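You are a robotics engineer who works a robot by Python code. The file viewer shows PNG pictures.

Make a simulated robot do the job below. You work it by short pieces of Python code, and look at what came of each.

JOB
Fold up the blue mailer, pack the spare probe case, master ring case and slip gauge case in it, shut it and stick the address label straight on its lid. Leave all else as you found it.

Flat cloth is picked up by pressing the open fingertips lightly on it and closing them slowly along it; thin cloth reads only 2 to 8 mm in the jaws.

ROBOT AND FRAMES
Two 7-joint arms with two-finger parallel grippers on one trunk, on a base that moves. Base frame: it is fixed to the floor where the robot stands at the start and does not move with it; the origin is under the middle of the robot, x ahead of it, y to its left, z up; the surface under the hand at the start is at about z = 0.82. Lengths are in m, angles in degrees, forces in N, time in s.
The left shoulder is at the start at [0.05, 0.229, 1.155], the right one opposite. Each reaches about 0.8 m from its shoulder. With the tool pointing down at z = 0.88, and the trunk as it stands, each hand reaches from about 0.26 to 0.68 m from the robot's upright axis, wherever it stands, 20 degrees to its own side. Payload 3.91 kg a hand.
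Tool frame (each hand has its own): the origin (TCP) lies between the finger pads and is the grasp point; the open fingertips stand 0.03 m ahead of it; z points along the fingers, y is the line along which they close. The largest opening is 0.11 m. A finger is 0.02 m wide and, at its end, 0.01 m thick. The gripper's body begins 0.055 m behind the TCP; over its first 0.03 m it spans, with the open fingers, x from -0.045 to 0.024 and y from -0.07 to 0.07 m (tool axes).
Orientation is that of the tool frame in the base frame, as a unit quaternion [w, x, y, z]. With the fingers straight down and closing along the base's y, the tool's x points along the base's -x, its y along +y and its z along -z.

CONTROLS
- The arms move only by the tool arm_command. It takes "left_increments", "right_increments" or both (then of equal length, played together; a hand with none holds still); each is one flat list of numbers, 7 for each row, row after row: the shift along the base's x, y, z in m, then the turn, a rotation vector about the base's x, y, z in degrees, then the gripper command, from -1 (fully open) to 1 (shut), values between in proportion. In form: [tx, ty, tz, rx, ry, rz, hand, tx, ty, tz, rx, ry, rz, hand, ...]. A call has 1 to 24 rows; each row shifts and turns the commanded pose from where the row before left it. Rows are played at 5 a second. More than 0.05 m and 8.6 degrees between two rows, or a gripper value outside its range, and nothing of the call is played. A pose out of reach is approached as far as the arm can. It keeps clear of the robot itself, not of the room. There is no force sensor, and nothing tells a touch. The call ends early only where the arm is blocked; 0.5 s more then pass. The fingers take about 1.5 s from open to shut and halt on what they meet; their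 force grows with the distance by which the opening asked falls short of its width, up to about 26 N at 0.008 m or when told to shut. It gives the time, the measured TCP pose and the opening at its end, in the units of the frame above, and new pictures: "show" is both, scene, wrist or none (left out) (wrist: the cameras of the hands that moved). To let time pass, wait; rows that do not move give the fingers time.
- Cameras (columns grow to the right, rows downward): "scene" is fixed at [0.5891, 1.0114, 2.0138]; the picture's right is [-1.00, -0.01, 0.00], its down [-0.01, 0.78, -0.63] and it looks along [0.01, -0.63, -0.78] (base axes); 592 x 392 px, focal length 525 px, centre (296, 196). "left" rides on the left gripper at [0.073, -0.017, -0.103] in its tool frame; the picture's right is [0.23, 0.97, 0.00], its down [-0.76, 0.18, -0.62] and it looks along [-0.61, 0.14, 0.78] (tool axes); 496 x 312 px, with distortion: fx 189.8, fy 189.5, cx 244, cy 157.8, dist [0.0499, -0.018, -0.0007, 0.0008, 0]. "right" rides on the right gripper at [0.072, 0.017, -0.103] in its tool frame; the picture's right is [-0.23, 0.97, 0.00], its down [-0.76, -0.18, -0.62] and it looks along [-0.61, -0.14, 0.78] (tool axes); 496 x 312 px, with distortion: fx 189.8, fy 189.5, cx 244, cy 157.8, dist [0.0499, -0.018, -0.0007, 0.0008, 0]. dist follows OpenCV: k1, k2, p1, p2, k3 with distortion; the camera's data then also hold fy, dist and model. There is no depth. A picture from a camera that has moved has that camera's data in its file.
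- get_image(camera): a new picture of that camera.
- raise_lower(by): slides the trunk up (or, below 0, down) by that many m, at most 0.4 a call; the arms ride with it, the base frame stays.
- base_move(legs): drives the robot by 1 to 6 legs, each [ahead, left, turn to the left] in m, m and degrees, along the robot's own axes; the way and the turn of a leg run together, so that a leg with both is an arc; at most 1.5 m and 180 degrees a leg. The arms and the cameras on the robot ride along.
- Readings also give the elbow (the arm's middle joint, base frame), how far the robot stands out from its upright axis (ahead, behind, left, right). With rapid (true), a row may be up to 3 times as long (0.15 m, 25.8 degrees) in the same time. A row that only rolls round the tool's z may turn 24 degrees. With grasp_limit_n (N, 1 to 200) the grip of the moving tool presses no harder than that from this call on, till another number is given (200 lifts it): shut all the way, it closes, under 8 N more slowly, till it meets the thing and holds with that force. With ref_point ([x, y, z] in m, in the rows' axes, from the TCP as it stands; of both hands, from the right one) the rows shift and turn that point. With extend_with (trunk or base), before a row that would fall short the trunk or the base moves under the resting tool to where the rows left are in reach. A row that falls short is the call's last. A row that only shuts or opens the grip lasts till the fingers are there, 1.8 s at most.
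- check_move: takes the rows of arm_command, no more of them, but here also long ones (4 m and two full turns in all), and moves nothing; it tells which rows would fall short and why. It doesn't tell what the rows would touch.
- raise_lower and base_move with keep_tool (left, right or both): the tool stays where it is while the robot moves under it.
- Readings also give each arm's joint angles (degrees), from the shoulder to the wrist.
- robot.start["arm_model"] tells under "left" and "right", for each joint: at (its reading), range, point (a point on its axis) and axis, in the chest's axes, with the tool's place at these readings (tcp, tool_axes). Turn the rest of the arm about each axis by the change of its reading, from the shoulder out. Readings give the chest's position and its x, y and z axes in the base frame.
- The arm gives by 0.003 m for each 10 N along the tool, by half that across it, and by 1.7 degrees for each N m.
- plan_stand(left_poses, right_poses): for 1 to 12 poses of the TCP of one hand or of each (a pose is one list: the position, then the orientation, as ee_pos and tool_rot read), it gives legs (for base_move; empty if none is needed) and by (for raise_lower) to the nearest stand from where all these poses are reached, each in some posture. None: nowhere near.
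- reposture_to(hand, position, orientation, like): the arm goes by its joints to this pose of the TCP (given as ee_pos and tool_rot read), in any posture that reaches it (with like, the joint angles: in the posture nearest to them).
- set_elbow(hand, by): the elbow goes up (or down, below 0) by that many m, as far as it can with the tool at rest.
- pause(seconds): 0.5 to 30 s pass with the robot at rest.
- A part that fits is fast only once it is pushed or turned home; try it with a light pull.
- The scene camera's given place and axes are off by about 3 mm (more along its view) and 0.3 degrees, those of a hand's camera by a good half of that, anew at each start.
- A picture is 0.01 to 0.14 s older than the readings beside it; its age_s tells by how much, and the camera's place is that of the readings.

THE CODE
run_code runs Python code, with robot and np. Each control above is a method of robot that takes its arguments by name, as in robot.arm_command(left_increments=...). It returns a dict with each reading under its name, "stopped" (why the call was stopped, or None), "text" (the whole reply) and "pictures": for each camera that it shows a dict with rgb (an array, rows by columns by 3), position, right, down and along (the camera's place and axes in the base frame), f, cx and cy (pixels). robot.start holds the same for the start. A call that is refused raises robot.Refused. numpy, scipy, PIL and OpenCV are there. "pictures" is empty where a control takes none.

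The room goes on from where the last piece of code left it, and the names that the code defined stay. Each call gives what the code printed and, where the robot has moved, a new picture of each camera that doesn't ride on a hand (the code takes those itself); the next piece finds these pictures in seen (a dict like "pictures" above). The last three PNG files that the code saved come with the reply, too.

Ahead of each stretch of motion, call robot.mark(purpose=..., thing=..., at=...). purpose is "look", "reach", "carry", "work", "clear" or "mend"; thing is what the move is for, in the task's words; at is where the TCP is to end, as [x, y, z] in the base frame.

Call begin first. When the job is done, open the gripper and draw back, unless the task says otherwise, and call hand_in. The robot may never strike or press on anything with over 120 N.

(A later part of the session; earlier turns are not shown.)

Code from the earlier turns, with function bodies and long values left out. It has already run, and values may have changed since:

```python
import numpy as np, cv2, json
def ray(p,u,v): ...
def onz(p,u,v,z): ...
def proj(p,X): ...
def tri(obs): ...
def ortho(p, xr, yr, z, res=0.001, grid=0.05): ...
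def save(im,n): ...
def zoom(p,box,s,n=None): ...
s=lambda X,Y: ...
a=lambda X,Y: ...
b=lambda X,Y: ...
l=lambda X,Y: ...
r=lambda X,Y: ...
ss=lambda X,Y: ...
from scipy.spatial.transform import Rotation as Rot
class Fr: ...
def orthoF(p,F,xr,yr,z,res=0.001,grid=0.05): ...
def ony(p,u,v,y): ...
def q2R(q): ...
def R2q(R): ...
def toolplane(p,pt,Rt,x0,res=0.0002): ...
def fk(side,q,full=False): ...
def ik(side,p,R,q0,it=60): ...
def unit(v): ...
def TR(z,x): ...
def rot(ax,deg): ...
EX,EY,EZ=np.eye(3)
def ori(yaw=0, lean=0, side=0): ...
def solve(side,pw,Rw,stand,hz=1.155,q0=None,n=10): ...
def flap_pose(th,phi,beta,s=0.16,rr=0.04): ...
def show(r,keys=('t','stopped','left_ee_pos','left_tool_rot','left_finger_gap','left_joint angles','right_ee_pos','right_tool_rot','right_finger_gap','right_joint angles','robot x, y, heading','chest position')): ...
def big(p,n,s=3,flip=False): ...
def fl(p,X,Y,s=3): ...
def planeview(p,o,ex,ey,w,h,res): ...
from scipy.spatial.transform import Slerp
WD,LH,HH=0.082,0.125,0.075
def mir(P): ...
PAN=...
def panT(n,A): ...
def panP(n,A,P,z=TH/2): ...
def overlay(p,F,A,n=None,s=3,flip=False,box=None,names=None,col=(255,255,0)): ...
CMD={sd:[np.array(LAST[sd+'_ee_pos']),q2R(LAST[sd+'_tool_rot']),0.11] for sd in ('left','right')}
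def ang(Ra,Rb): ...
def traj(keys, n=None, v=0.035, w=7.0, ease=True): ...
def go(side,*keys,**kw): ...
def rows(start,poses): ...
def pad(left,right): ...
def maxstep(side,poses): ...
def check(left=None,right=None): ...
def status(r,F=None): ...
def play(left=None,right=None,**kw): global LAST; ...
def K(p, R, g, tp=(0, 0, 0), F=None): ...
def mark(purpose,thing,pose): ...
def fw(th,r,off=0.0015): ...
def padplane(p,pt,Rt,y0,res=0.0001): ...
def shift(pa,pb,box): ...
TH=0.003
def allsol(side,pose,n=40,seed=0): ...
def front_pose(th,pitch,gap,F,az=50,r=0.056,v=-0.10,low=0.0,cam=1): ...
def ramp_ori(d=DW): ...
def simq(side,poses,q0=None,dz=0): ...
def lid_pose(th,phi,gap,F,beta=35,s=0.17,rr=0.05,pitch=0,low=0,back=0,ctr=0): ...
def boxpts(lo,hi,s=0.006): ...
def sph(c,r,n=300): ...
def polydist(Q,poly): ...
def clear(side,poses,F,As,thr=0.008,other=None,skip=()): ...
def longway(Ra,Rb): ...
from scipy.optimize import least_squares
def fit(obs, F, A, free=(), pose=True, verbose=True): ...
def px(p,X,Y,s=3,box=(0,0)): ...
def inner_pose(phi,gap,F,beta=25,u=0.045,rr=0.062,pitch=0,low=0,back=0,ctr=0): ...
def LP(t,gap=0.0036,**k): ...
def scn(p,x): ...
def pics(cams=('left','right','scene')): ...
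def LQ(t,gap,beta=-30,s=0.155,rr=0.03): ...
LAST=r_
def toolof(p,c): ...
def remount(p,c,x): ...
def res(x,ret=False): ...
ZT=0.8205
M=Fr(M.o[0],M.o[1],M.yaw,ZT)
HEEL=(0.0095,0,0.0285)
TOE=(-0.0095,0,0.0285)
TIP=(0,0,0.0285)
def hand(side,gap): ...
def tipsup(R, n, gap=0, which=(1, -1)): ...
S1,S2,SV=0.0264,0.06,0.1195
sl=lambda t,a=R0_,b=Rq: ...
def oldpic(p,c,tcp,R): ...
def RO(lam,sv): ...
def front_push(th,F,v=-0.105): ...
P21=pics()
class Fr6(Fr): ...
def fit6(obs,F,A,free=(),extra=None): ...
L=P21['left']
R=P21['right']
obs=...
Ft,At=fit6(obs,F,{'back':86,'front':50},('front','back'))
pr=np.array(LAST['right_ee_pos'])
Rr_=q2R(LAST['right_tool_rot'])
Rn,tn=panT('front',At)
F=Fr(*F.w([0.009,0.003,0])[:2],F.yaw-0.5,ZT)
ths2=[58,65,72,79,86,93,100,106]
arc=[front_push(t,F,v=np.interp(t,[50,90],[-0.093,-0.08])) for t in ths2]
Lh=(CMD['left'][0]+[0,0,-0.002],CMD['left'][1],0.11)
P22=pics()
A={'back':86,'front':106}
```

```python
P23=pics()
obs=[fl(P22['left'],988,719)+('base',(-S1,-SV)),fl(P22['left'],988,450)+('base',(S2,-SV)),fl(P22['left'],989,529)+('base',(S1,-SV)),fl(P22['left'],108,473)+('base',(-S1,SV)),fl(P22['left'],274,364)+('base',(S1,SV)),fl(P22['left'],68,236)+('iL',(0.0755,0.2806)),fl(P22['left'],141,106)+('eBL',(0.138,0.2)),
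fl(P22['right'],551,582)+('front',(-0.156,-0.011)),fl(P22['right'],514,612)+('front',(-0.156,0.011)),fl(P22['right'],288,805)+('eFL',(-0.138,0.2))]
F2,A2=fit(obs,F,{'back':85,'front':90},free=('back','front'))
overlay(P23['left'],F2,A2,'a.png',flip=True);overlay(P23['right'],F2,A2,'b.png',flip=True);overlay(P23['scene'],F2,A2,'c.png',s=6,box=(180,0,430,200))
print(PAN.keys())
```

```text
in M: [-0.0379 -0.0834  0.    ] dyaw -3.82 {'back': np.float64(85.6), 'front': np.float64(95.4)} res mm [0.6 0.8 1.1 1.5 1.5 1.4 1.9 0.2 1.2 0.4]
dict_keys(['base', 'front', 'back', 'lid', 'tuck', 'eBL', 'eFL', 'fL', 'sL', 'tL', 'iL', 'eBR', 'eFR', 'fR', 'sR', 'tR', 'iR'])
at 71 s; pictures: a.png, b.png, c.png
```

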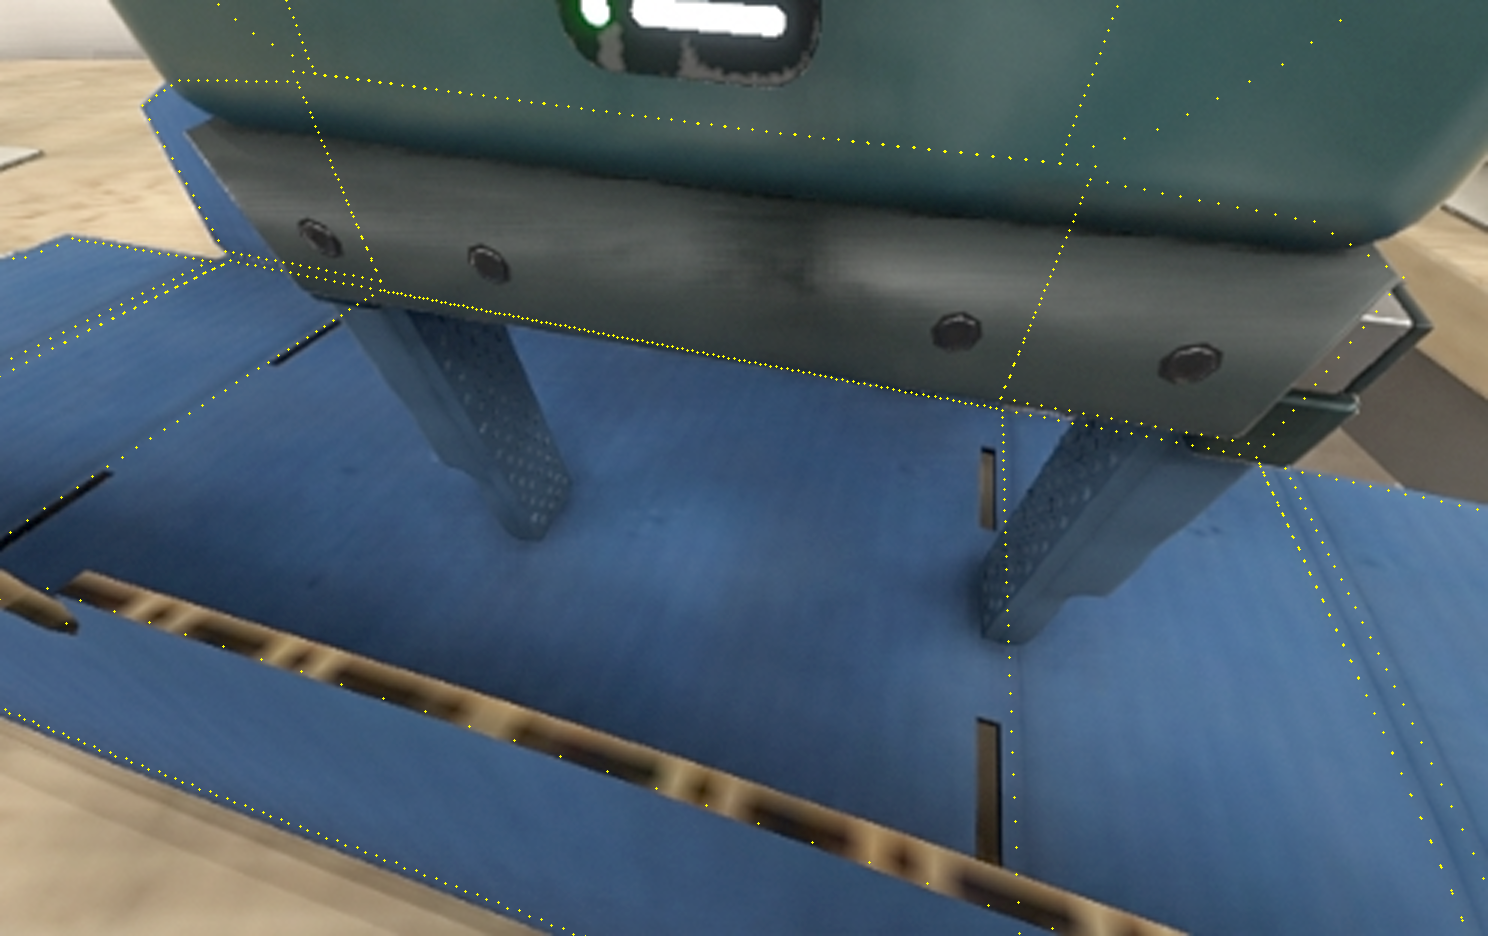

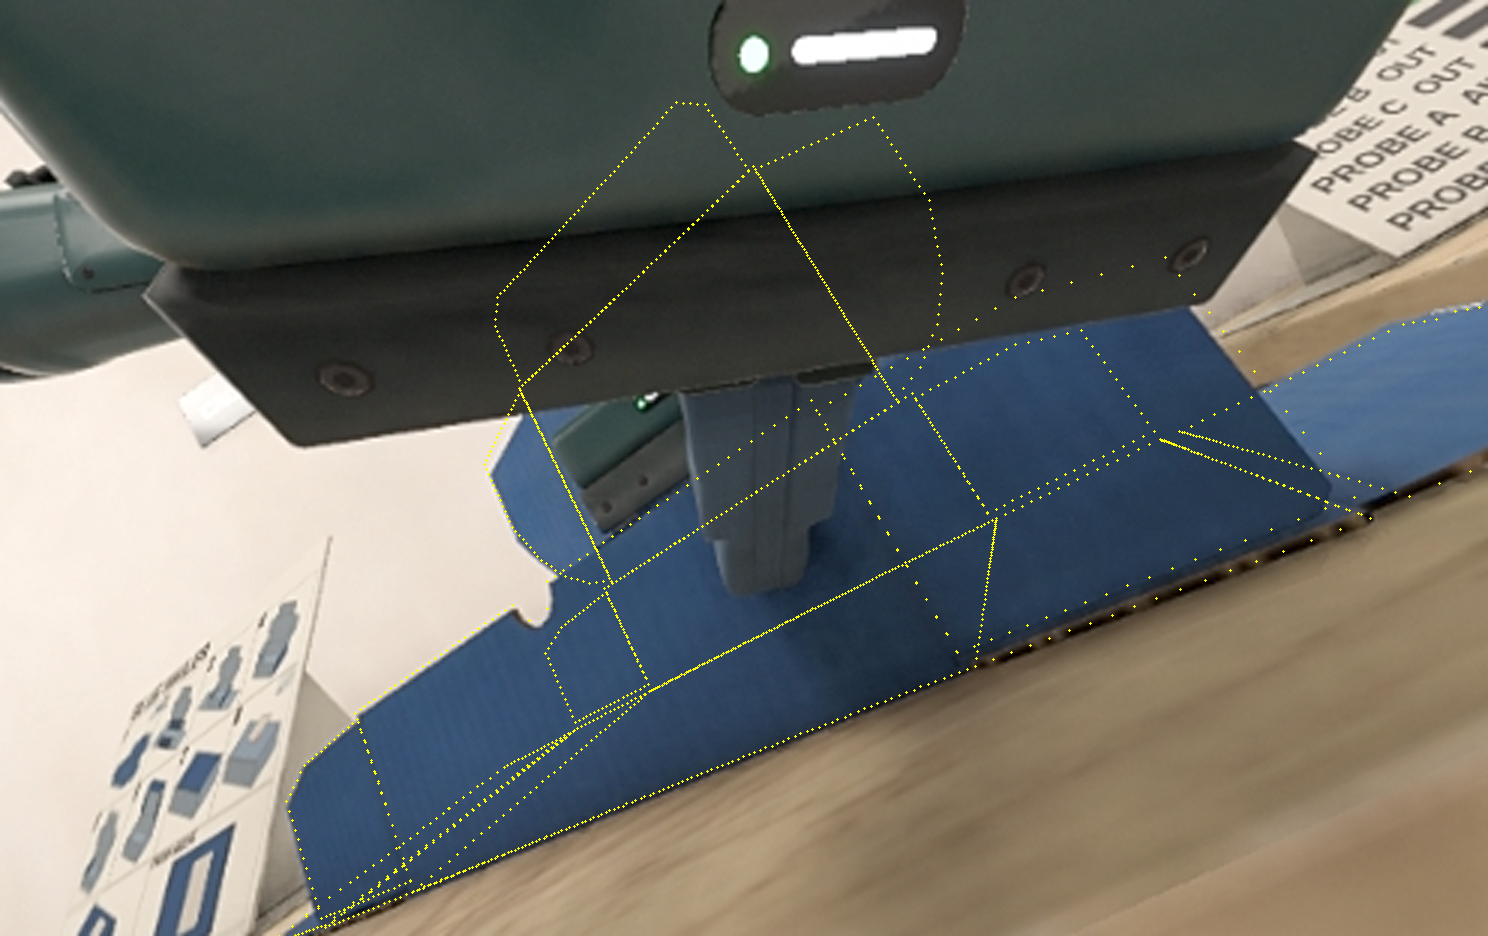

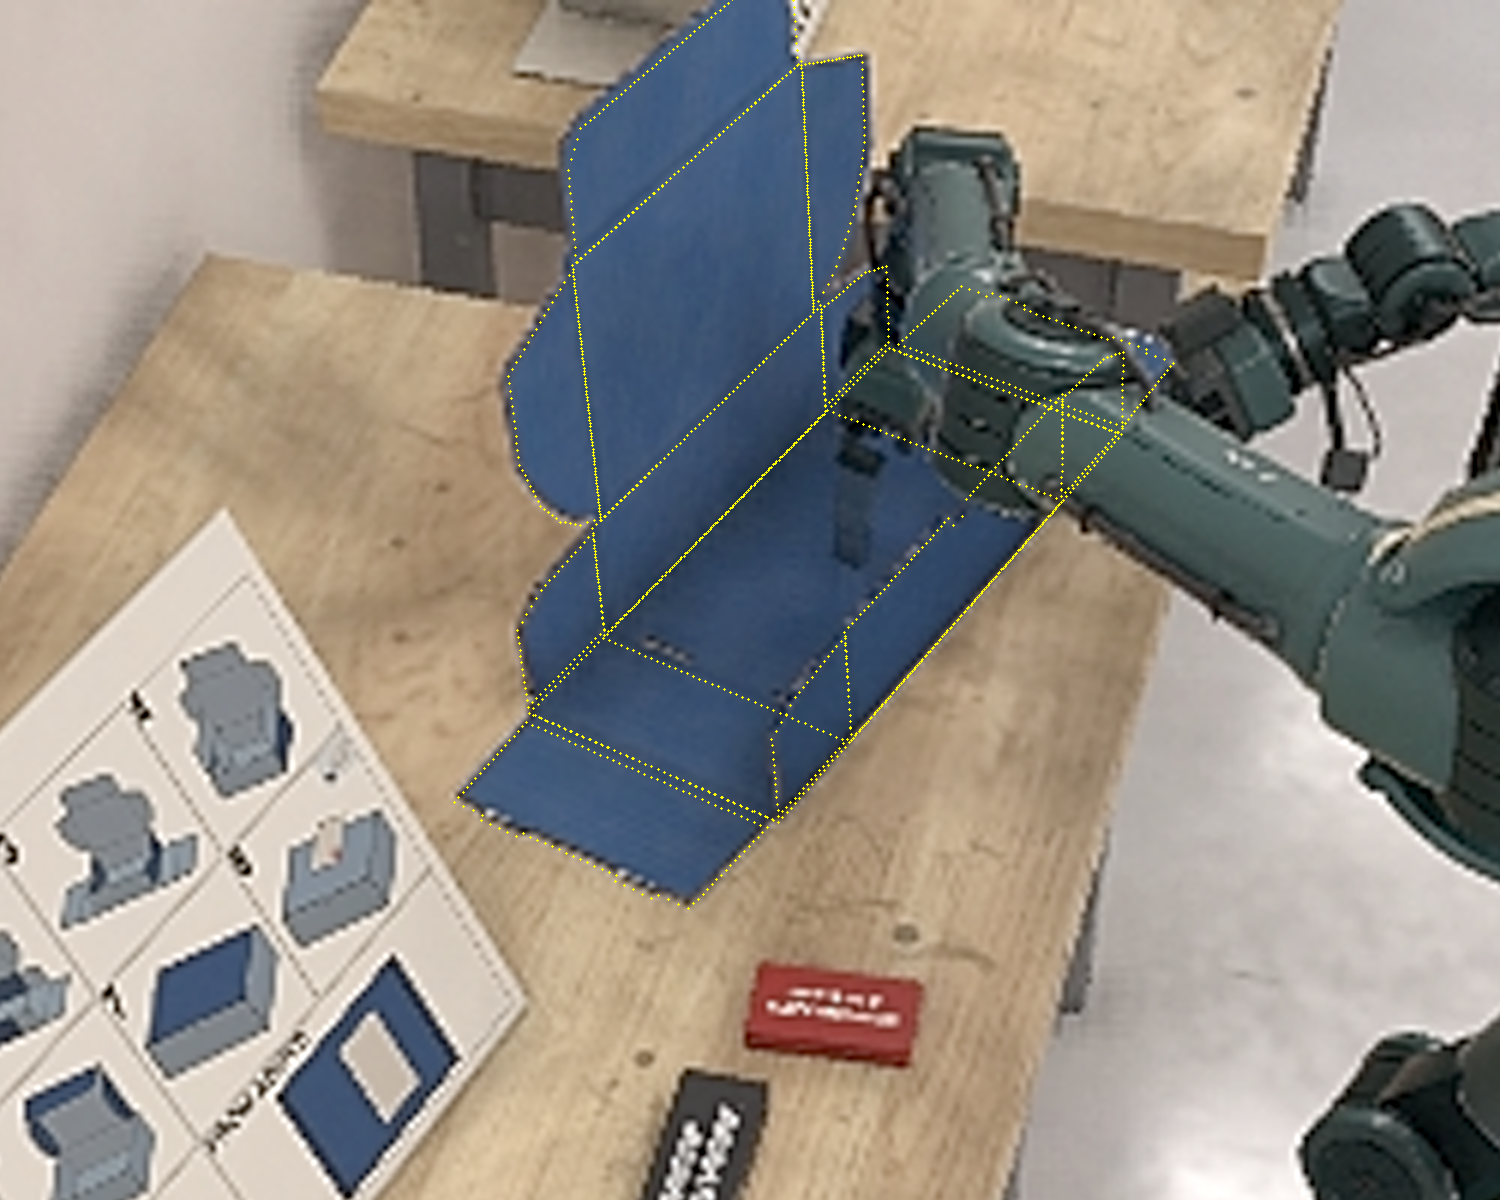

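```python
F=F2
def meas(side): return (np.array(LAST[side+'_ee_pos']),q2R(LAST[side+'_tool_rot']),LAST[side+'_gripper_opening'] if side+'_gripper_opening' in LAST else CMD[side][2])
print([k for k in LAST.keys()])
for s_ in ('left','right'):
    p,R,g=meas(s_); print(s_,'TCP box',F.l(p).round(4),'cmd',F.l(CMD[s_][0]).round(4),'z',(F.R.T@R)[:,2].round(2),'y',(F.R.T@R)[:,1].round(2))
p,R,g=meas('left')
for y in(-0.06,0.06): print('heel',F.l(p+R@np.array([0.0095,y,0.0285])).round(4),'toe',F.l(p+R@np.array([-0.0095,y,0.0285])).round(4))
print(HEEL,TOE,TIP)
for th in (120,130,135,140,145):
    print(th); clear('left',[meas('left')[:2]+(0.11,)],F,{'back':85,'front':th},thr=0.02,skip=('base','table','sR'))
    clear('right',[front_push(th,F,-0.08)],F,{'back':85,'front':th},thr=0.012,other=[meas('left')[:2]+(0.11,)])
```

```text
['stopped', 'text', 't', 'left_ee_pos', 'left_tool_rot', 'left_finger_gap', 'left_joint angles', 'left_elbow', 'right_ee_pos', 'right_tool_rot', 'right_finger_gap', 'right_joint angles', 'right_elbow', "left joints allow a turn about the tool's z of", "right joints allow a turn about the tool's z of", 'trunk travel left (down, up)', 'robot x, y, heading', 'stands out', 'chest position', 'chest axes', 'pictures']
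left TCP box [-0.0057 -0.0613  0.0338] cmd [-0.007  -0.0605  0.0247] z [ 0.1   0.01 -0.99] y [-0.06  1.    0.  ]
right TCP box [-0.1058 -0.1103  0.061 ] cmd [-0.1025 -0.1095  0.063 ] z [ 0.64  0.64 -0.44] y [-0.55  0.77  0.32]
heel [-0.0088 -0.1215  0.0044] toe [ 0.01   -0.1204  0.0063]
heel [-0.0156 -0.0017  0.0046] toe [ 0.0032 -0.0006  0.0065]
(0.0095, 0, 0.0285) (-0.0095, 0, 0.0285) (0, 0, 0.0285)
120
   left ('f+', 'front') rows 0 - 0 min (0, 18)
   left ('body', 'front') rows 0 - 0 min (0, 19)
   right ('f+', 'front') rows 0 - 0 min (0, 4)
   right ('f-', 'front') rows 0 - 0 min (0, -1)
   right ('body', 'OTHER') rows 0 - 0 min (0, 3)
130
   left ('f+', 'front') rows 0 - 0 min (0, 9)
   left ('f-', 'front') rows 0 - 0 min (0, 15)
   left ('f-', 'eFR') rows 0 - 0 min (0, 18)
   right ('f+', 'front') rows 0 - 0 min (0, 4)
   right ('f-', 'front') rows 0 - 0 min (0, -1)
   right ('body', 'OTHER') rows 0 - 0 min (0, 0)
135
   left ('f+', 'front') rows 0 - 0 min (0, 5)
   left ('f-', 'front') rows 0 - 0 min (0, 11)
   left ('f-', 'eFR') rows 0 - 0 min (0, 13)
   right ('f+', 'front') rows 0 - 0 min (0, 4)
   right ('f-', 'front') rows 0 - 0 min (0, -1)
   right ('body', 'OTHER') rows 0 - 0 min (0, -2)
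140
   left ('f+', 'front') rows 0 - 0 min (0, 2)
   left ('f-', 'front') rows 0 - 0 min (0, 7)
   left ('f-', 'eFR') rows 0 - 0 min (0, 10)
   right ('f+', 'front') rows 0 - 0 min (0, 3)
   right ('f-', 'front') rows 0 - 0 min (0, -1)
   right ('body', 'OTHER') rows 0 - 0 min (0, -2)
145
   left ('f+', 'front') rows 0 - 0 min (0, 0)
   left ('f-', 'front') rows 0 - 0 min (0, 4)
   left ('f-', 'eFR') rows 0 - 0 min (0, 6)
   right ('f+', 'front') rows 0 - 0 min (0, 3)
   right ('f-', 'front') rows 0 - 0 min (0, -1)
   right ('body', 'OTHER') rows 0 - 0 min (0, -1)
at 71 s; pictures: none, as the robot has not moved
```

```python
def meas(side): return (np.array(LAST[side+'_ee_pos']),q2R(LAST[side+'_tool_rot']),LAST[side+'_finger_gap'])
print(LAST['left_joint angles'],LAST['left_elbow'],LAST['chest position'],LAST['trunk travel left (down, up)'])
p,R,g=CMD['left']; Rb=F.R.T@R; heel=F.l(p+R@np.array(HEEL)); print('cmd heel',heel)
def rock(d,press=0):
    Rn=rot(EY,d)@Rb
    lean=np.degrees(np.arcsin(Rn[0,2]))
    if lean>=0: return K(heel-[0,0,press],Rn,0.11,HEEL,F)
    return K(heel+[0.019,0,-press],Rn,0.11,TOE,F)
for d in (5,8,11,14):
    k=rock(d,0.003); print(d,F.l(k[0])); pl=go('left',k); check(pl,None); 
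    km=(k[0]+[0,0,0.012],k[1],k[2])
    clear('left',[km],F,{'back':85,'front':145},thr=0.02,skip=('base','table','sR'))
    clear('right',[front_push(145,F,-0.08)],F,{'back':85,'front':145},thr=0.02,other=[km],skip=('front',))
```

```text
[84.8, -16.6, -108.7, 42.6, 94.2, -72.0, 62.3] [0.4455, -0.1819, 1.1214] [0.0905, -0.1111, 1.151] [-0.371, 0.132]
cmd heel [-0.01396243 -0.06092145 -0.0045    ]
5 [-0.00444125 -0.06163392  0.02099815]
3 rows {'left': (np.float64(0.0027), np.float64(2.86))}
every row is in reach
   left ('f+', 'front') rows 0 - 0 min (0, 1)
   left ('f-', 'front') rows 0 - 0 min (0, 6)
   left ('f-', 'eFR') rows 0 - 0 min (0, 9)
   right ('body', 'OTHER') rows 0 - 0 min (0, 7)
8 [-0.00293679 -0.06163392  0.02145517]
4 rows {'left': (np.float64(0.002), np.float64(3.02))}
every row is in reach
   left ('f+', 'front') rows 0 - 0 min (0, 2)
   left ('f-', 'front') rows 0 - 0 min (0, 8)
   left ('f-', 'eFR') rows 0 - 0 min (0, 11)
   right ('body', 'OTHER') rows 0 - 0 min (0, 14)
11 [-0.00141046 -0.06163392  0.02183284]
4 rows {'left': (np.float64(0.0024), np.float64(4.16))}
every row is in reach
   left ('f+', 'front') rows 0 - 0 min (0, 4)
   left ('f-', 'front') rows 0 - 0 min (0, 10)
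   left ('f-', 'eFR') rows 0 - 0 min (0, 13)
   right clear
14 [ 0.00013354 -0.06163392  0.0221301 ]
4 rows {'left': (np.float64(0.0029), np.float64(5.29))}
left hand would fall short: row 3 (row 3: joint 2 at its end (1 is at the shoulder); short by 0.004 m and 4.0 degrees; no clear posture reaches the last pose from here; it does with the base 0.1 m ahead and 0.0 to the left; it does with the tool turned by [-15.0, -26.0, 0.0] degrees about the base axes; with extend_with the robot looks for a place from which the rows are in reach)
   left ('f+', 'front') rows 0 - 0 min (0, 6)
   left ('f-', 'front') rows 0 - 0 min (0, 12)
   left ('f-', 'eFR') rows 0 - 0 min (0, 14)
   left ('wrist', 'lid') rows 0 - 0 min (0, 12)
   left ('wrist', 'tuck') rows 0 - 0 min (0, 15)
   right clear
at 71 s; pictures: scene
```

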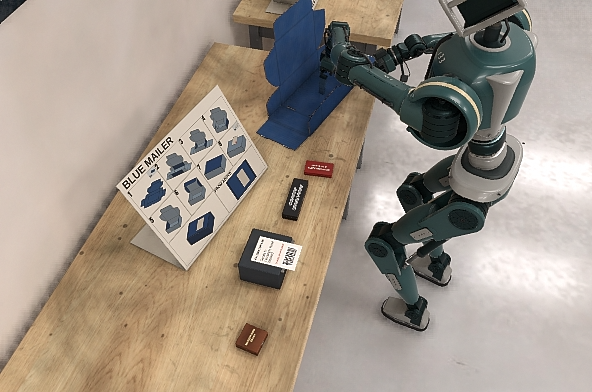

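```python
p,R,g=CMD['right']; toe=F.l(p+R@np.array(TOE)); print(toe)
vv=toe[1]
def fp(th,F,v,r=0.058,over=0.0):
    R=RO(58,0.58)
    t=np.radians(th); rad=np.array([-np.cos(t),0,np.sin(t)]); out=np.array([-np.sin(t),0,-np.cos(t)])
    c=np.array([-WD,v,TH/2])+r*rad+(TH/2-over)*out
    C=(np.array([[x,y,0.0285-0.001] for x in(-0.0095,0.0095) for y in(-0.008,0.008)])-TOE)@R.T; e=C[np.argmax(C@(-out))]
    return K(c+(e@(-out))*out,R,0,TOE,F)
print(F.l(fp(99,F,vv)[0]),F.l(p))
k=rock(10,0.003)
pl=traj([tuple(CMD['left']),rock(3,0.003),k],n=6)
pr=[tuple(CMD['right'])]*2+traj([tuple(CMD['right'])]+[fp(t,F,vv,0.057,0.003) for t in (106,114,122)],n=8)
mark('work','blue mailer front wall',pr[-1])
r=play(pl,pr)
P24=pics(); A={'back':85.6,'front':122}
overlay(P24['left'],F,A,'a.png',flip=True);overlay(P24['right'],F,A,'b.png',flip=True)
```

```text
[-0.07909594 -0.09123568  0.05872041]
[-0.10260927 -0.10776568  0.06381788] [-0.10254934 -0.10951562  0.06299618]
left M [-0.0459 -0.1421  0.0339] meas-cmd mm [-2.   2.6 12.2] fk-cmd [-0.7  1.2 20.1] rot [-0.7 -2.5 -0.2] gap 0.1096 q [78.2, -23.1, -92.4, 23.6, 85.4, -82.5, 49.1]
right M [-0.126  -0.1846  0.0562] meas-cmd mm [-2.6  1.1  0.9] fk-cmd [-2.1  0.4 10.3] rot [ 0.2 -0.1  0.4] gap 0.0001 q [5.0, 50.5, -29.1, 122.0, -139.4, 30.3, -154.3]
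t 73.2 chest [0.0909, -0.1104, 1.1486] stopped None
at 73 s; pictures: scene, a.png, b.png
```

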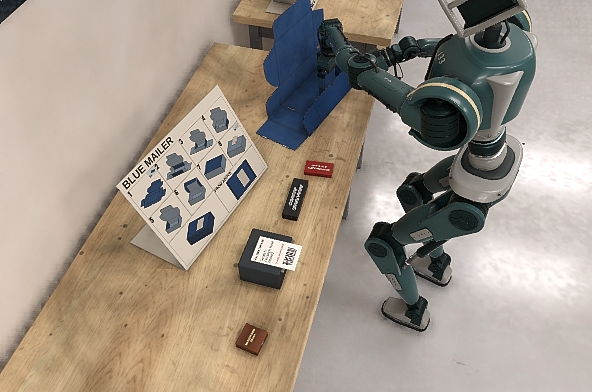

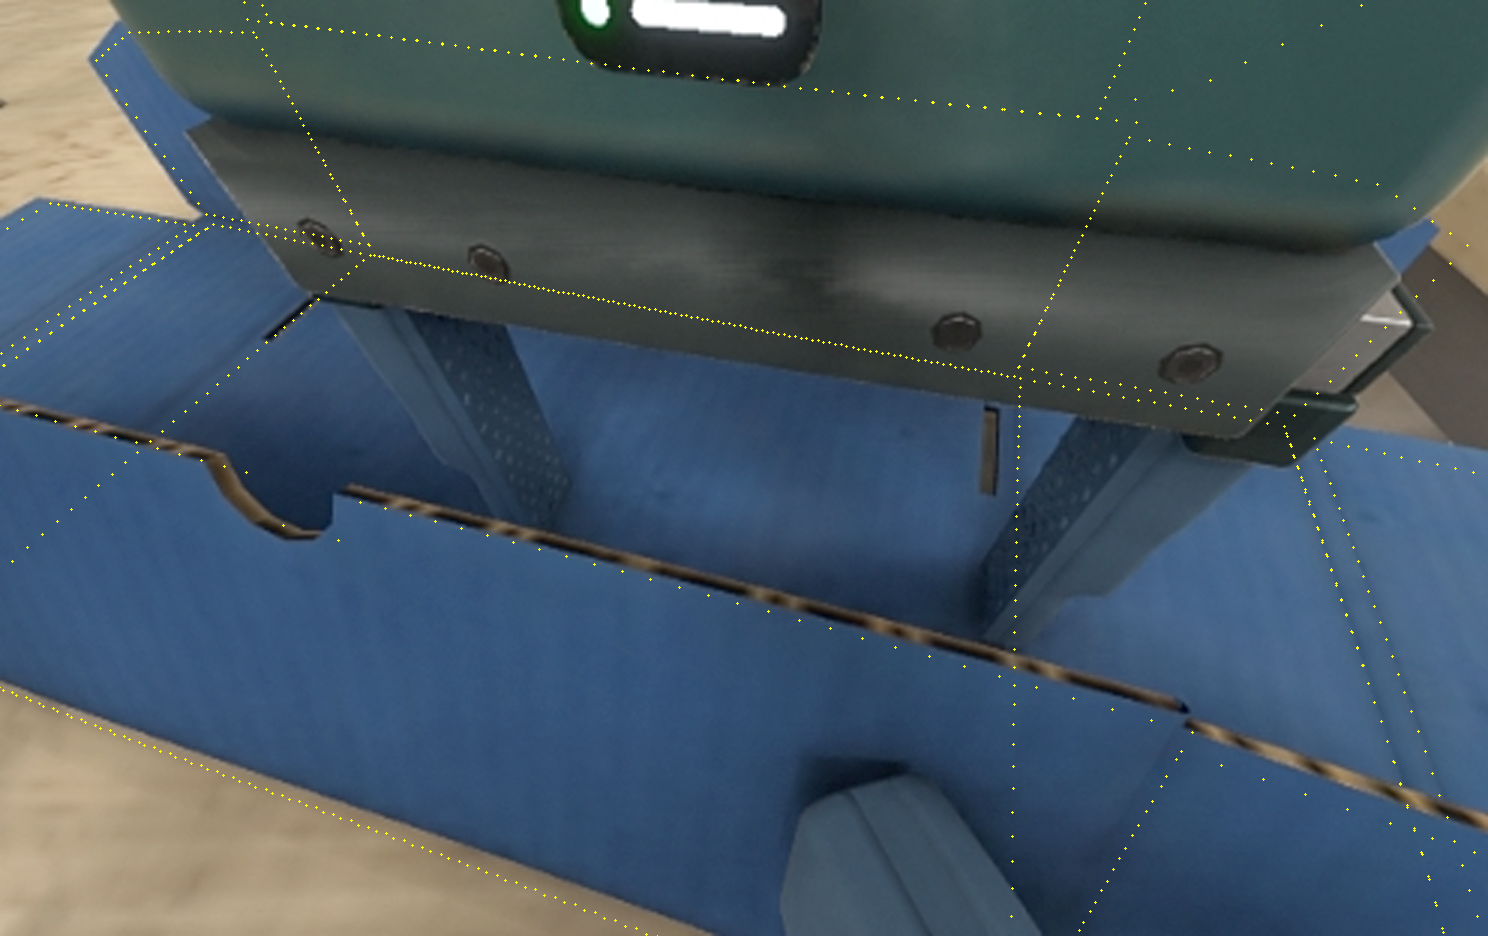

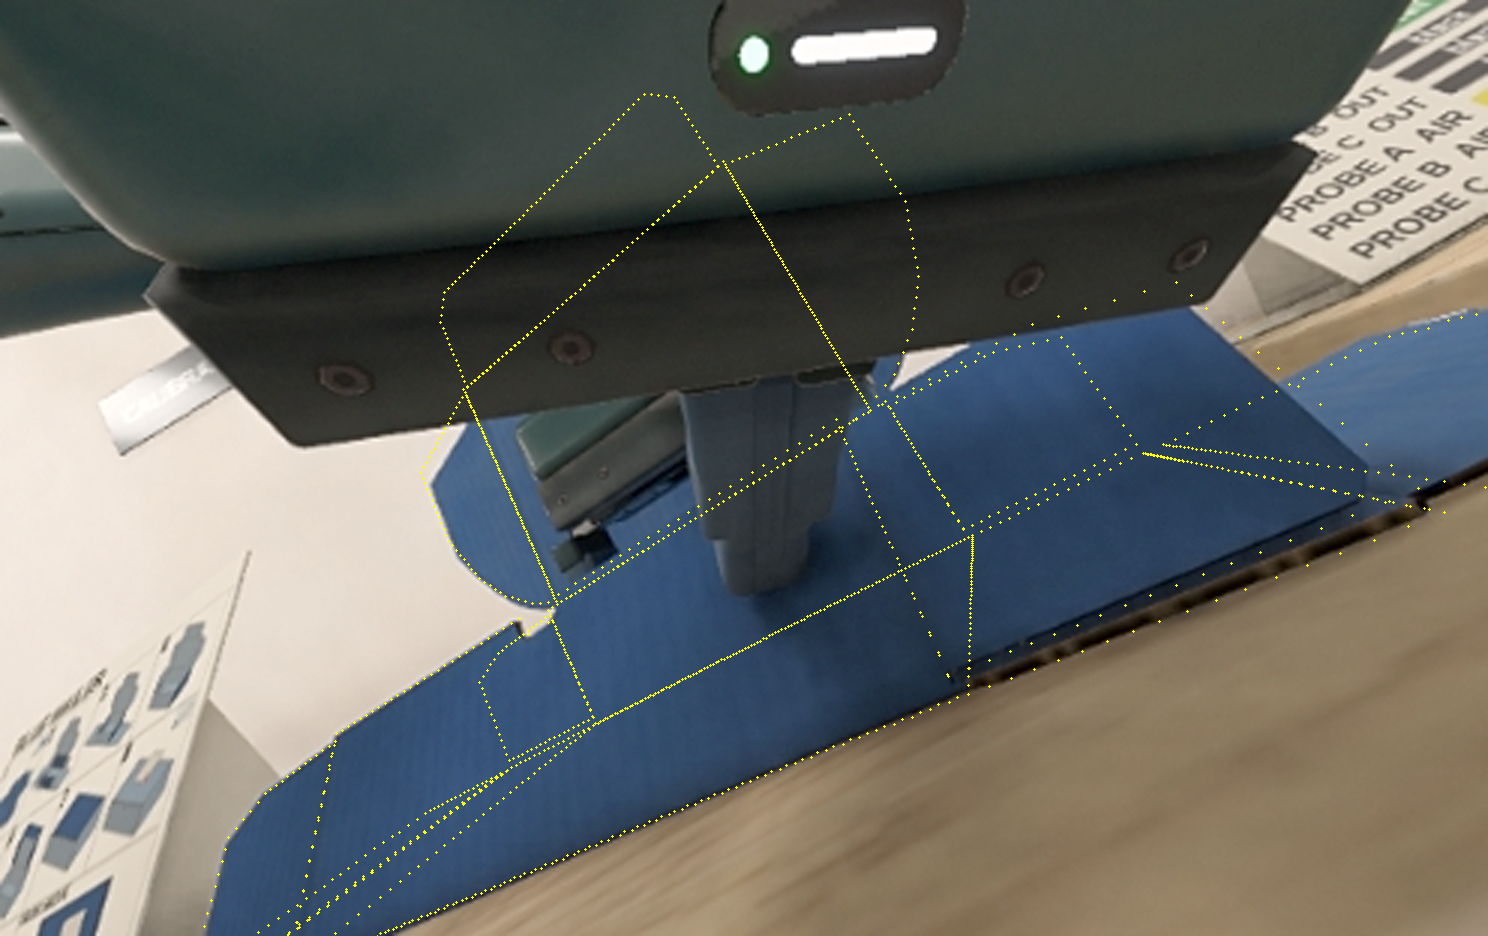

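```python
pr=traj([tuple(CMD['right'])]+[fp(t,F,vv,0.057,0.003) for t in (129,135,141)],n=6)
clear('right',pr,F,{'back':85,'front':141},thr=0.01,other=[meas('left')],skip=('front',))
mark('work','blue mailer front wall',pr[-1])
r=play(None,pr)
P25=pics(); A={'back':85.6,'front':141}
overlay(P25['left'],F,A,'a.png',flip=True);overlay(P25['right'],F,A,'b.png',flip=True)
```

```text
right clear
left M [-0.046  -0.1422  0.0339] meas-cmd mm [-2.1  2.6 12.2] fk-cmd [-0.6  1.2 20.3] rot [-0.5 -2.8 -0.3] gap 0.1096 q [78.2, -23.1, -92.4, 23.6, 85.4, -82.5, 49.1]
right M [-0.1169 -0.1859  0.0502] meas-cmd mm [-4.3  0.5  2.1] fk-cmd [-4.   0.9 11.4] rot [ 0.3 -0.1  0.7] gap 0.0001 q [6.9, 49.9, -30.7, 119.5, -137.9, 29.3, -155.7]
t 74.7 chest [0.0906, -0.1102, 1.1487] stopped None
at 75 s; pictures: scene, a.png, b.png
```

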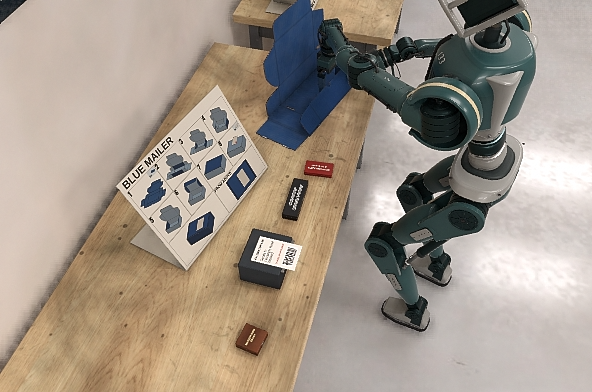

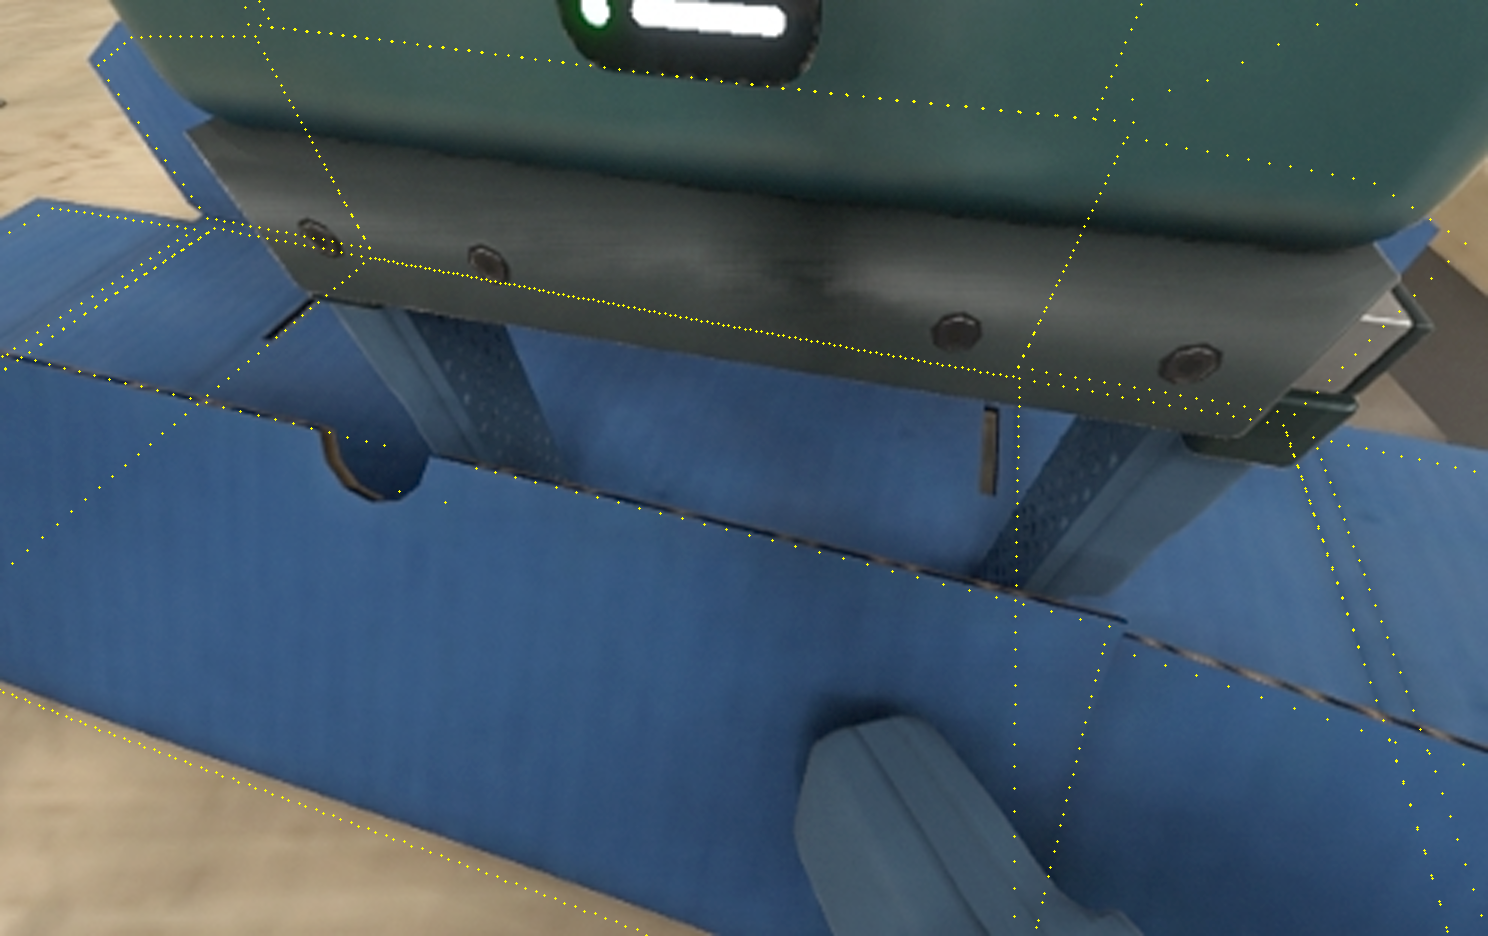

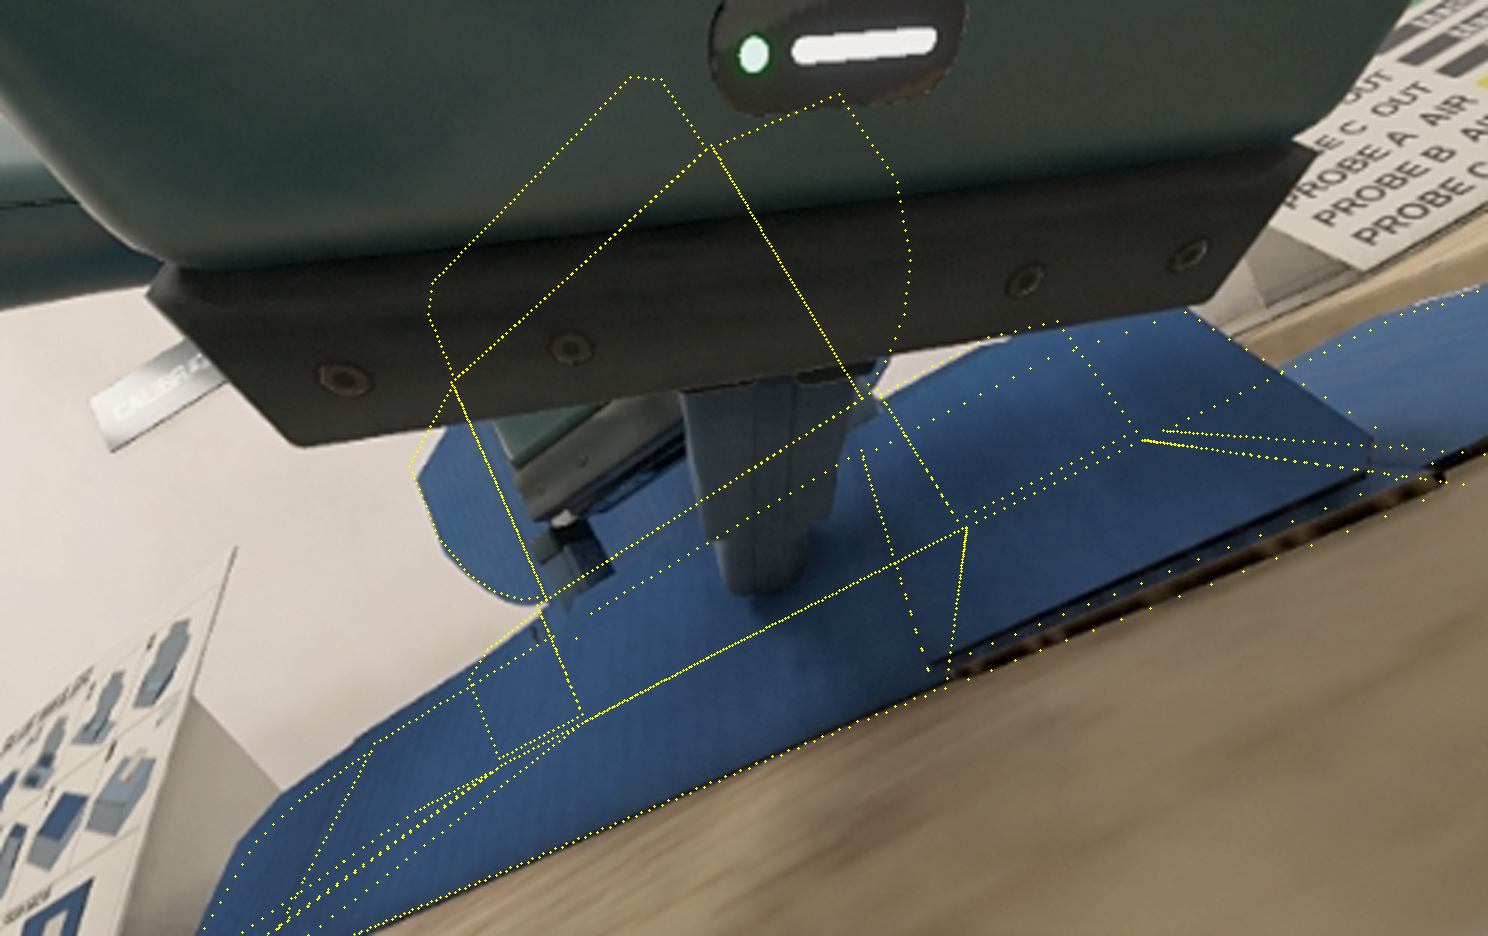

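```python
for n in ('eFR','eBR','sR','tR','iR','fR','tuck','lid'): print(n,PAN[n][:3],np.round(PAN[n][3],4).tolist())
def hold(u,v,z,lean=4,gap=0.11,yaw=0,Fx=None): return K([u,v,z],ori(yaw,lean),gap,HEEL,Fx or F)
def contact_angle(side,pose,Fx,A,name,rng,parts=('f+','f-')):
    # smallest crease angle in rng at which the panel is free of the fingers, coming from the far end
    p,R,g=pose; H=hand(side,g); W=Fx.l(np.vstack([H[k] for k in parts])@R.T+p); last=None
    for a in rng:
        Ax=dict(A); Ax[name]=a; Rn,tn=panT(name,Ax); Q=(W-tn)@Rn
        d=np.hypot(polydist(Q[:,:2],PAN[name][3]),Q[:,2]-TH/2).min()-TH/2
        if d<0.0005: return a
    return None
def ear_pose(which,psi,R,Fx,r=0.055,z=0.036,off=0.0,A=None):
    # closed fingertip just touching the outer face of the ear at angle psi
    A=dict(A or AB); A[which]=psi; Rn,tn=panT(which,A)
    su=-1 if which[1]=='F' else 1; sv=1 if which[2]=='L' else -1
    c=Rn@np.array([su*(WD+z),sv*(0.123+r),0])+tn; out=-Rn[:,2]
    C=(np.array([[x,y,0.0275] for x in(-0.0095,0.0095) for y in(-0.008,0.008)])-TIP)@R.T; e=C[np.argmax(C@(-out))]
    return K(c+(e@(-out)+off)*out,R,0,TIP,Fx)
AB={'back':85.6,'front':87}
Re=ori(0,14,48)
for w in ('eFR','eBR'):
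    for psi in (0,20,45,70,90,110,125,135):
        k=ear_pose(w,psi,Re,F); print(w,psi,F.l(k[0]+k[1]@np.array(TIP)).round(3),contact_angle('right',k,F,AB,w,np.arange(160,-30,-1)),simq('right',[k])[0][:2])
```

```text
eFR ('front', (0, -0.123), (-1, 0, 0)) [[-0.086, -0.123], [-0.086, -0.2], [-0.14, -0.2], [-0.15, -0.175], [-0.154, -0.123]]
eBR ('back', (0, -0.123), (-1, 0, 0)) [[0.086, -0.123], [0.086, -0.2], [0.14, -0.2], [0.15, -0.175], [0.154, -0.123]]
sR ('base', (0, -0.125), (-1, 0, 0)) [[-0.082, -0.125], [0.082, -0.125], [0.082, -0.2], [-0.082, -0.2]]
tR ('sR', (0, -0.2), (-1, 0, 0)) [[-0.079, -0.2], [0.079, -0.2], [0.079, -0.207], [-0.079, -0.207]]
iR ('tR', (0, -0.207), (-1, 0, 0)) [[-0.079, -0.207], [0.079, -0.207], [0.076, -0.281], [0.057, -0.281], [0.055, -0.285], [0.032, -0.285], [0.03, -0.281], [-0.03, -0.281], [-0.032, -0.285], [-0.055, -0.285], [-0.057, -0.281], [-0.076, -0.281]]
fR ('lid', (0, -0.1145), (-1, 0, 0)) [[0.159, -0.1145], [0.166, -0.133], [0.18, -0.151], [0.2, -0.166], [0.235, -0.179], [0.29, -0.179], [0.316, -0.1145]]
tuck ('lid', (0.318, 0), (0, -1, 0)) [[0.318, -0.111], [0.318, 0.111], [0.37, 0.109], [0.386, 0.095], [0.386, -0.095], [0.37, -0.109]]
lid ('back', (0.157, 0), (0, -1, 0)) [[0.157, -0.1145], [0.157, 0.1145], [0.318, 0.1145], [0.318, -0.1145]]
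eFR 0 [-0.095 -0.178  0.037] 0 (array([  17.,   67.,  -30.,  107.,  -74.,   53., -160.]), 0.0)
eFR 20 [-0.076 -0.179  0.038] 21 (array([  22.,   64.,  -32.,  103.,  -75.,   56., -160.]), 0.0)
eFR 45 [-0.052 -0.169  0.039] 46 (array([  27.,   59.,  -34.,   99.,  -78.,   59., -159.]), 0.0)
eFR 70 [-0.035 -0.149  0.04 ] 72 (array([  31.,   54.,  -36.,   97.,  -82.,   60., -156.]), 0.0)
eFR 90 [-0.029 -0.131  0.04 ] 92 (array([  32.,   51.,  -36.,   96.,  -85.,   61., -154.]), 0.0001)
eFR 110 [-0.029 -0.114  0.04 ] 112 (array([  32.,   49.,  -37.,   97.,  -88.,   61., -151.]), 0.0)
eFR 125 [-0.032 -0.101  0.04 ] 126 (array([  32.,   48.,  -37.,   99.,  -90.,   60., -149.]), 0.0)
eFR 135 [-0.036 -0.093  0.04 ] 136 (array([  31.,   47.,  -36.,  100.,  -92.,   60., -147.]), 0.0)
eBR 0 [ 0.096 -0.178  0.037] 9 (array([  47.,   31.,  -24.,   58.,  -97.,   78., -169.]), 0.02)
eBR 20 [ 0.078 -0.179  0.038] 24 (array([  46.,   36.,  -30.,   63.,  -90.,   75., -169.]), 0.0064)
eBR 45 [ 0.055 -0.171  0.04 ] 46 (array([  46.,   43.,  -41.,   70.,  -80.,   68., -168.]), 0.0002)
eBR 70 [ 0.037 -0.152  0.041] 71 (array([  43.,   44.,  -40.,   77.,  -82.,   66., -163.]), 0.0)
eBR 90 [ 0.03  -0.131  0.042] 91 (array([  42.,   43.,  -40.,   81.,  -85.,   65., -159.]), 0.0)
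eBR 110 [ 0.031 -0.111  0.042] 112 (array([  42.,   41.,  -40.,   82.,  -87.,   64., -157.]), 0.0002)
eBR 125 [ 0.035 -0.099  0.041] 127 (array([  43.,   39.,  -40.,   81.,  -89.,   64., -156.]), 0.0001)
eBR 135 [ 0.039 -0.091  0.041] 137 (array([  43.,   38.,  -40.,   80.,  -90.,   64., -155.]), 0.0001)
at 75 s; pictures: none, as the robot has not moved
```

```python
for roll in (-25,0,25):
  for lean,side in ((14,48),(20,45),(14,40)):
    R_=ori(0,lean,side)@rot(EZ,roll); k=ear_pose('eBR',0,R_,F,r=0.062,off=0.008)
    print(roll,lean,side,simq('right',[ear_pose('eFR',90,R_,F),k])[-1][:2]); clear('right',[k],F,AB,thr=0.012)
```

```text
-25 14 48 (array([  56.,   50.,  -60.,   72.,  -84.,   54., -169.]), 0.0863)
   right ('f+', 'eBR') rows 0 - 0 min (0, -1)
   right ('f-', 'eBR') rows 0 - 0 min (0, 6)
-25 20 45 (array([  58.,   52.,  -65.,   75.,  -86.,   47., -169.]), 0.0656)
   right ('f+', 'eBR') rows 0 - 0 min (0, -1)
   right ('f-', 'eBR') rows 0 - 0 min (0, 3)
-25 14 40 (array([  62.,   49.,  -67.,   72.,  -87.,   55., -169.]), 0.0695)
   right ('f+', 'eBR') rows 0 - 0 min (0, -1)
   right ('f-', 'eBR') rows 0 - 0 min (0, 4)
0 14 48 (array([  51.,   36.,  -38.,   55.,  -86.,   72., -169.]), 0.0226)
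   right ('f+', 'eBR') rows 0 - 0 min (0, -1)
   right ('f-', 'eBR') rows 0 - 0 min (0, 2)
0 20 45 (array([  49.,   37.,  -36.,   61.,  -90.,   67., -169.]), 0.0045)
   right ('f+', 'eBR') rows 0 - 0 min (0, -1)
   right ('f-', 'eBR') rows 0 - 0 min (0, -1)
0 14 40 (array([  56.,   36.,  -43.,   56.,  -90.,   72., -169.]), 0.0063)
   right ('f+', 'eBR') rows 0 - 0 min (0, -1)
   right ('f-', 'eBR') rows 0 - 0 min (0, 0)
25 14 48 (array([  54.,   31.,  -33.,   47.,  -88.,   77., -153.]), 0.0)
   right ('f+', 'eBR') rows 0 - 0 min (0, 1)
   right ('f-', 'eBR') rows 0 - 0 min (0, 1)
25 20 45 (array([  48.,   33.,  -29.,   59.,  -95.,   71., -147.]), 0.0001)
   right ('f+', 'eBR') rows 0 - 0 min (0, -1)
   right ('f-', 'eBR') rows 0 - 0 min (0, -1)
25 14 40 (array([  54.,   31.,  -32.,   52.,  -99.,   78., -148.]), 0.0002)
   right ('f+', 'eBR') rows 0 - 0 min (0, 0)
   right ('f-', 'eBR') rows 0 - 0 min (0, -1)
   right ('body', 'fR') rows 0 - 0 min (0, 8)
at 75 s; pictures: none, as the robot has not moved
```

```python
Re=ori(0,18,46)@rot(EZ,12)
st=ear_pose('eFR',0,Re,F,r=0.057,z=0.04,off=0.012)
def mid(a,b,t,dp=(0,0,0)):
    return (a[0]*(1-t)+b[0]*t+F.R@np.array(dp,float),Slerp([0,1],Rot.from_matrix([a[1],b[1]]))(t).as_matrix(),a[2]*(1-t)+b[2]*t)
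k85=fp(84,F,vv-0.004,0.057,-0.006)
pr=traj([tuple(CMD['right']),fp(120,F,vv,0.057,0.001),fp(100,F,vv,0.057,0),k85,mid(k85,st,0.5,(-0.012,0,0)),st],n=17,v=0.015)
p,R,g=CMD['left']; h0=F.l(p+R@np.array(HEEL)); print(h0)
l1=(p+[0,0,0.026],R,0.11)
pl=[tuple(CMD['left'])]*4+traj([tuple(CMD['left']),l1,hold(-0.008,-0.01,0.026,lean=0),hold(-0.008,0.04,0.014),hold(-0.008,0.04,-0.0065)],n=13)
check(pl,pr)
clear('right',pr[6:],F,AB,thr=0.008,other=pl[6:]); clear('left',pl[6:],F,AB,thr=0.008,skip=('table',))
print(np.round([F.l(k[0]) for k in pr],3)); print(np.round([F.l(k[0]) for k in pl],3))
```

```text
[-0.01385696 -0.06205015 -0.00584989]
17 rows {'left': (np.float64(0.0173), np.float64(1.55)), 'right': (np.float64(0.013), np.float64(5.56))}
every row is in reach
   right clear
   left ('f+', 'base') rows 8 - 10 min (9, -1)
   left ('f-', 'base') rows 8 - 10 min (9, -1)
[[-0.072 -0.108  0.051]
 [-0.081 -0.108  0.057]
 [-0.092 -0.108  0.061]
 [-0.103 -0.108  0.063]
 [-0.116 -0.11   0.062]
 [-0.125 -0.113  0.061]
 [-0.13  -0.12   0.061]
 [-0.133 -0.129  0.061]
 [-0.133 -0.139  0.061]
 [-0.133 -0.149  0.06 ]
 [-0.132 -0.157  0.06 ]
 [-0.13  -0.165  0.06 ]
 [-0.128 -0.174  0.06 ]
 [-0.125 -0.183  0.059]
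 [-0.121 -0.191  0.059]
 [-0.118 -0.197  0.059]
 [-0.117 -0.199  0.059]]
[[-0.002 -0.062  0.022]
 [-0.002 -0.062  0.022]
 [-0.002 -0.062  0.022]
 [-0.002 -0.062  0.022]
 [-0.002 -0.062  0.03 ]
 [-0.002 -0.062  0.042]
 [-0.002 -0.061  0.049]
 [-0.001 -0.051  0.052]
 [ 0.    -0.035  0.053]
 [ 0.001 -0.018  0.054]
 [ 0.001 -0.004  0.054]
 [ 0.001  0.013  0.053]
 [ 0.     0.029  0.05 ]
 [-0.     0.039  0.045]
 [-0.001  0.04   0.037]
 [-0.001  0.04   0.028]
 [-0.001  0.04   0.023]]
at 75 s; pictures: scene
```

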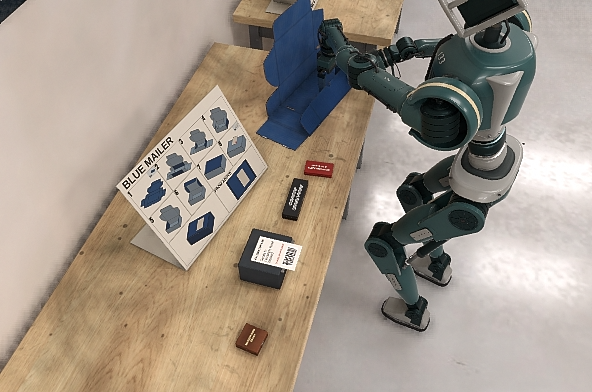

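```python
mark('reach','blue mailer front right ear',pr[-1])
r=play(pl,pr)
P26=pics()
overlay(P26['left'],F,AB,'a.png',flip=True);overlay(P26['right'],F,AB,'b.png',flip=True);overlay(P26['scene'],F,AB,'c.png',s=6,box=(180,0,430,200))
```

```text
left M [-0.0373 -0.0435  0.0323] meas-cmd mm [-1.5 -0.   9.7] fk-cmd [-1.6  0.5 18.4] rot [-0.  -1.7 -0.3] gap 0.1098 q [78.7, 5.2, -93.1, 66.0, 76.3, -78.9, 61.1]
right M [-0.1692 -0.2736  0.0591] meas-cmd mm [-1.4  1.1  0.1] fk-cmd [-1.   0.1  7.9] rot [ 0.3 -0.1  0. ] gap 0.0001 q [4.7, 67.4, -19.0, 113.9, -81.3, 49.8, -143.7]
t 78.4 chest [0.0906, -0.1103, 1.1511] stopped None
at 78 s; pictures: scene, a.png, b.png, c.png
```

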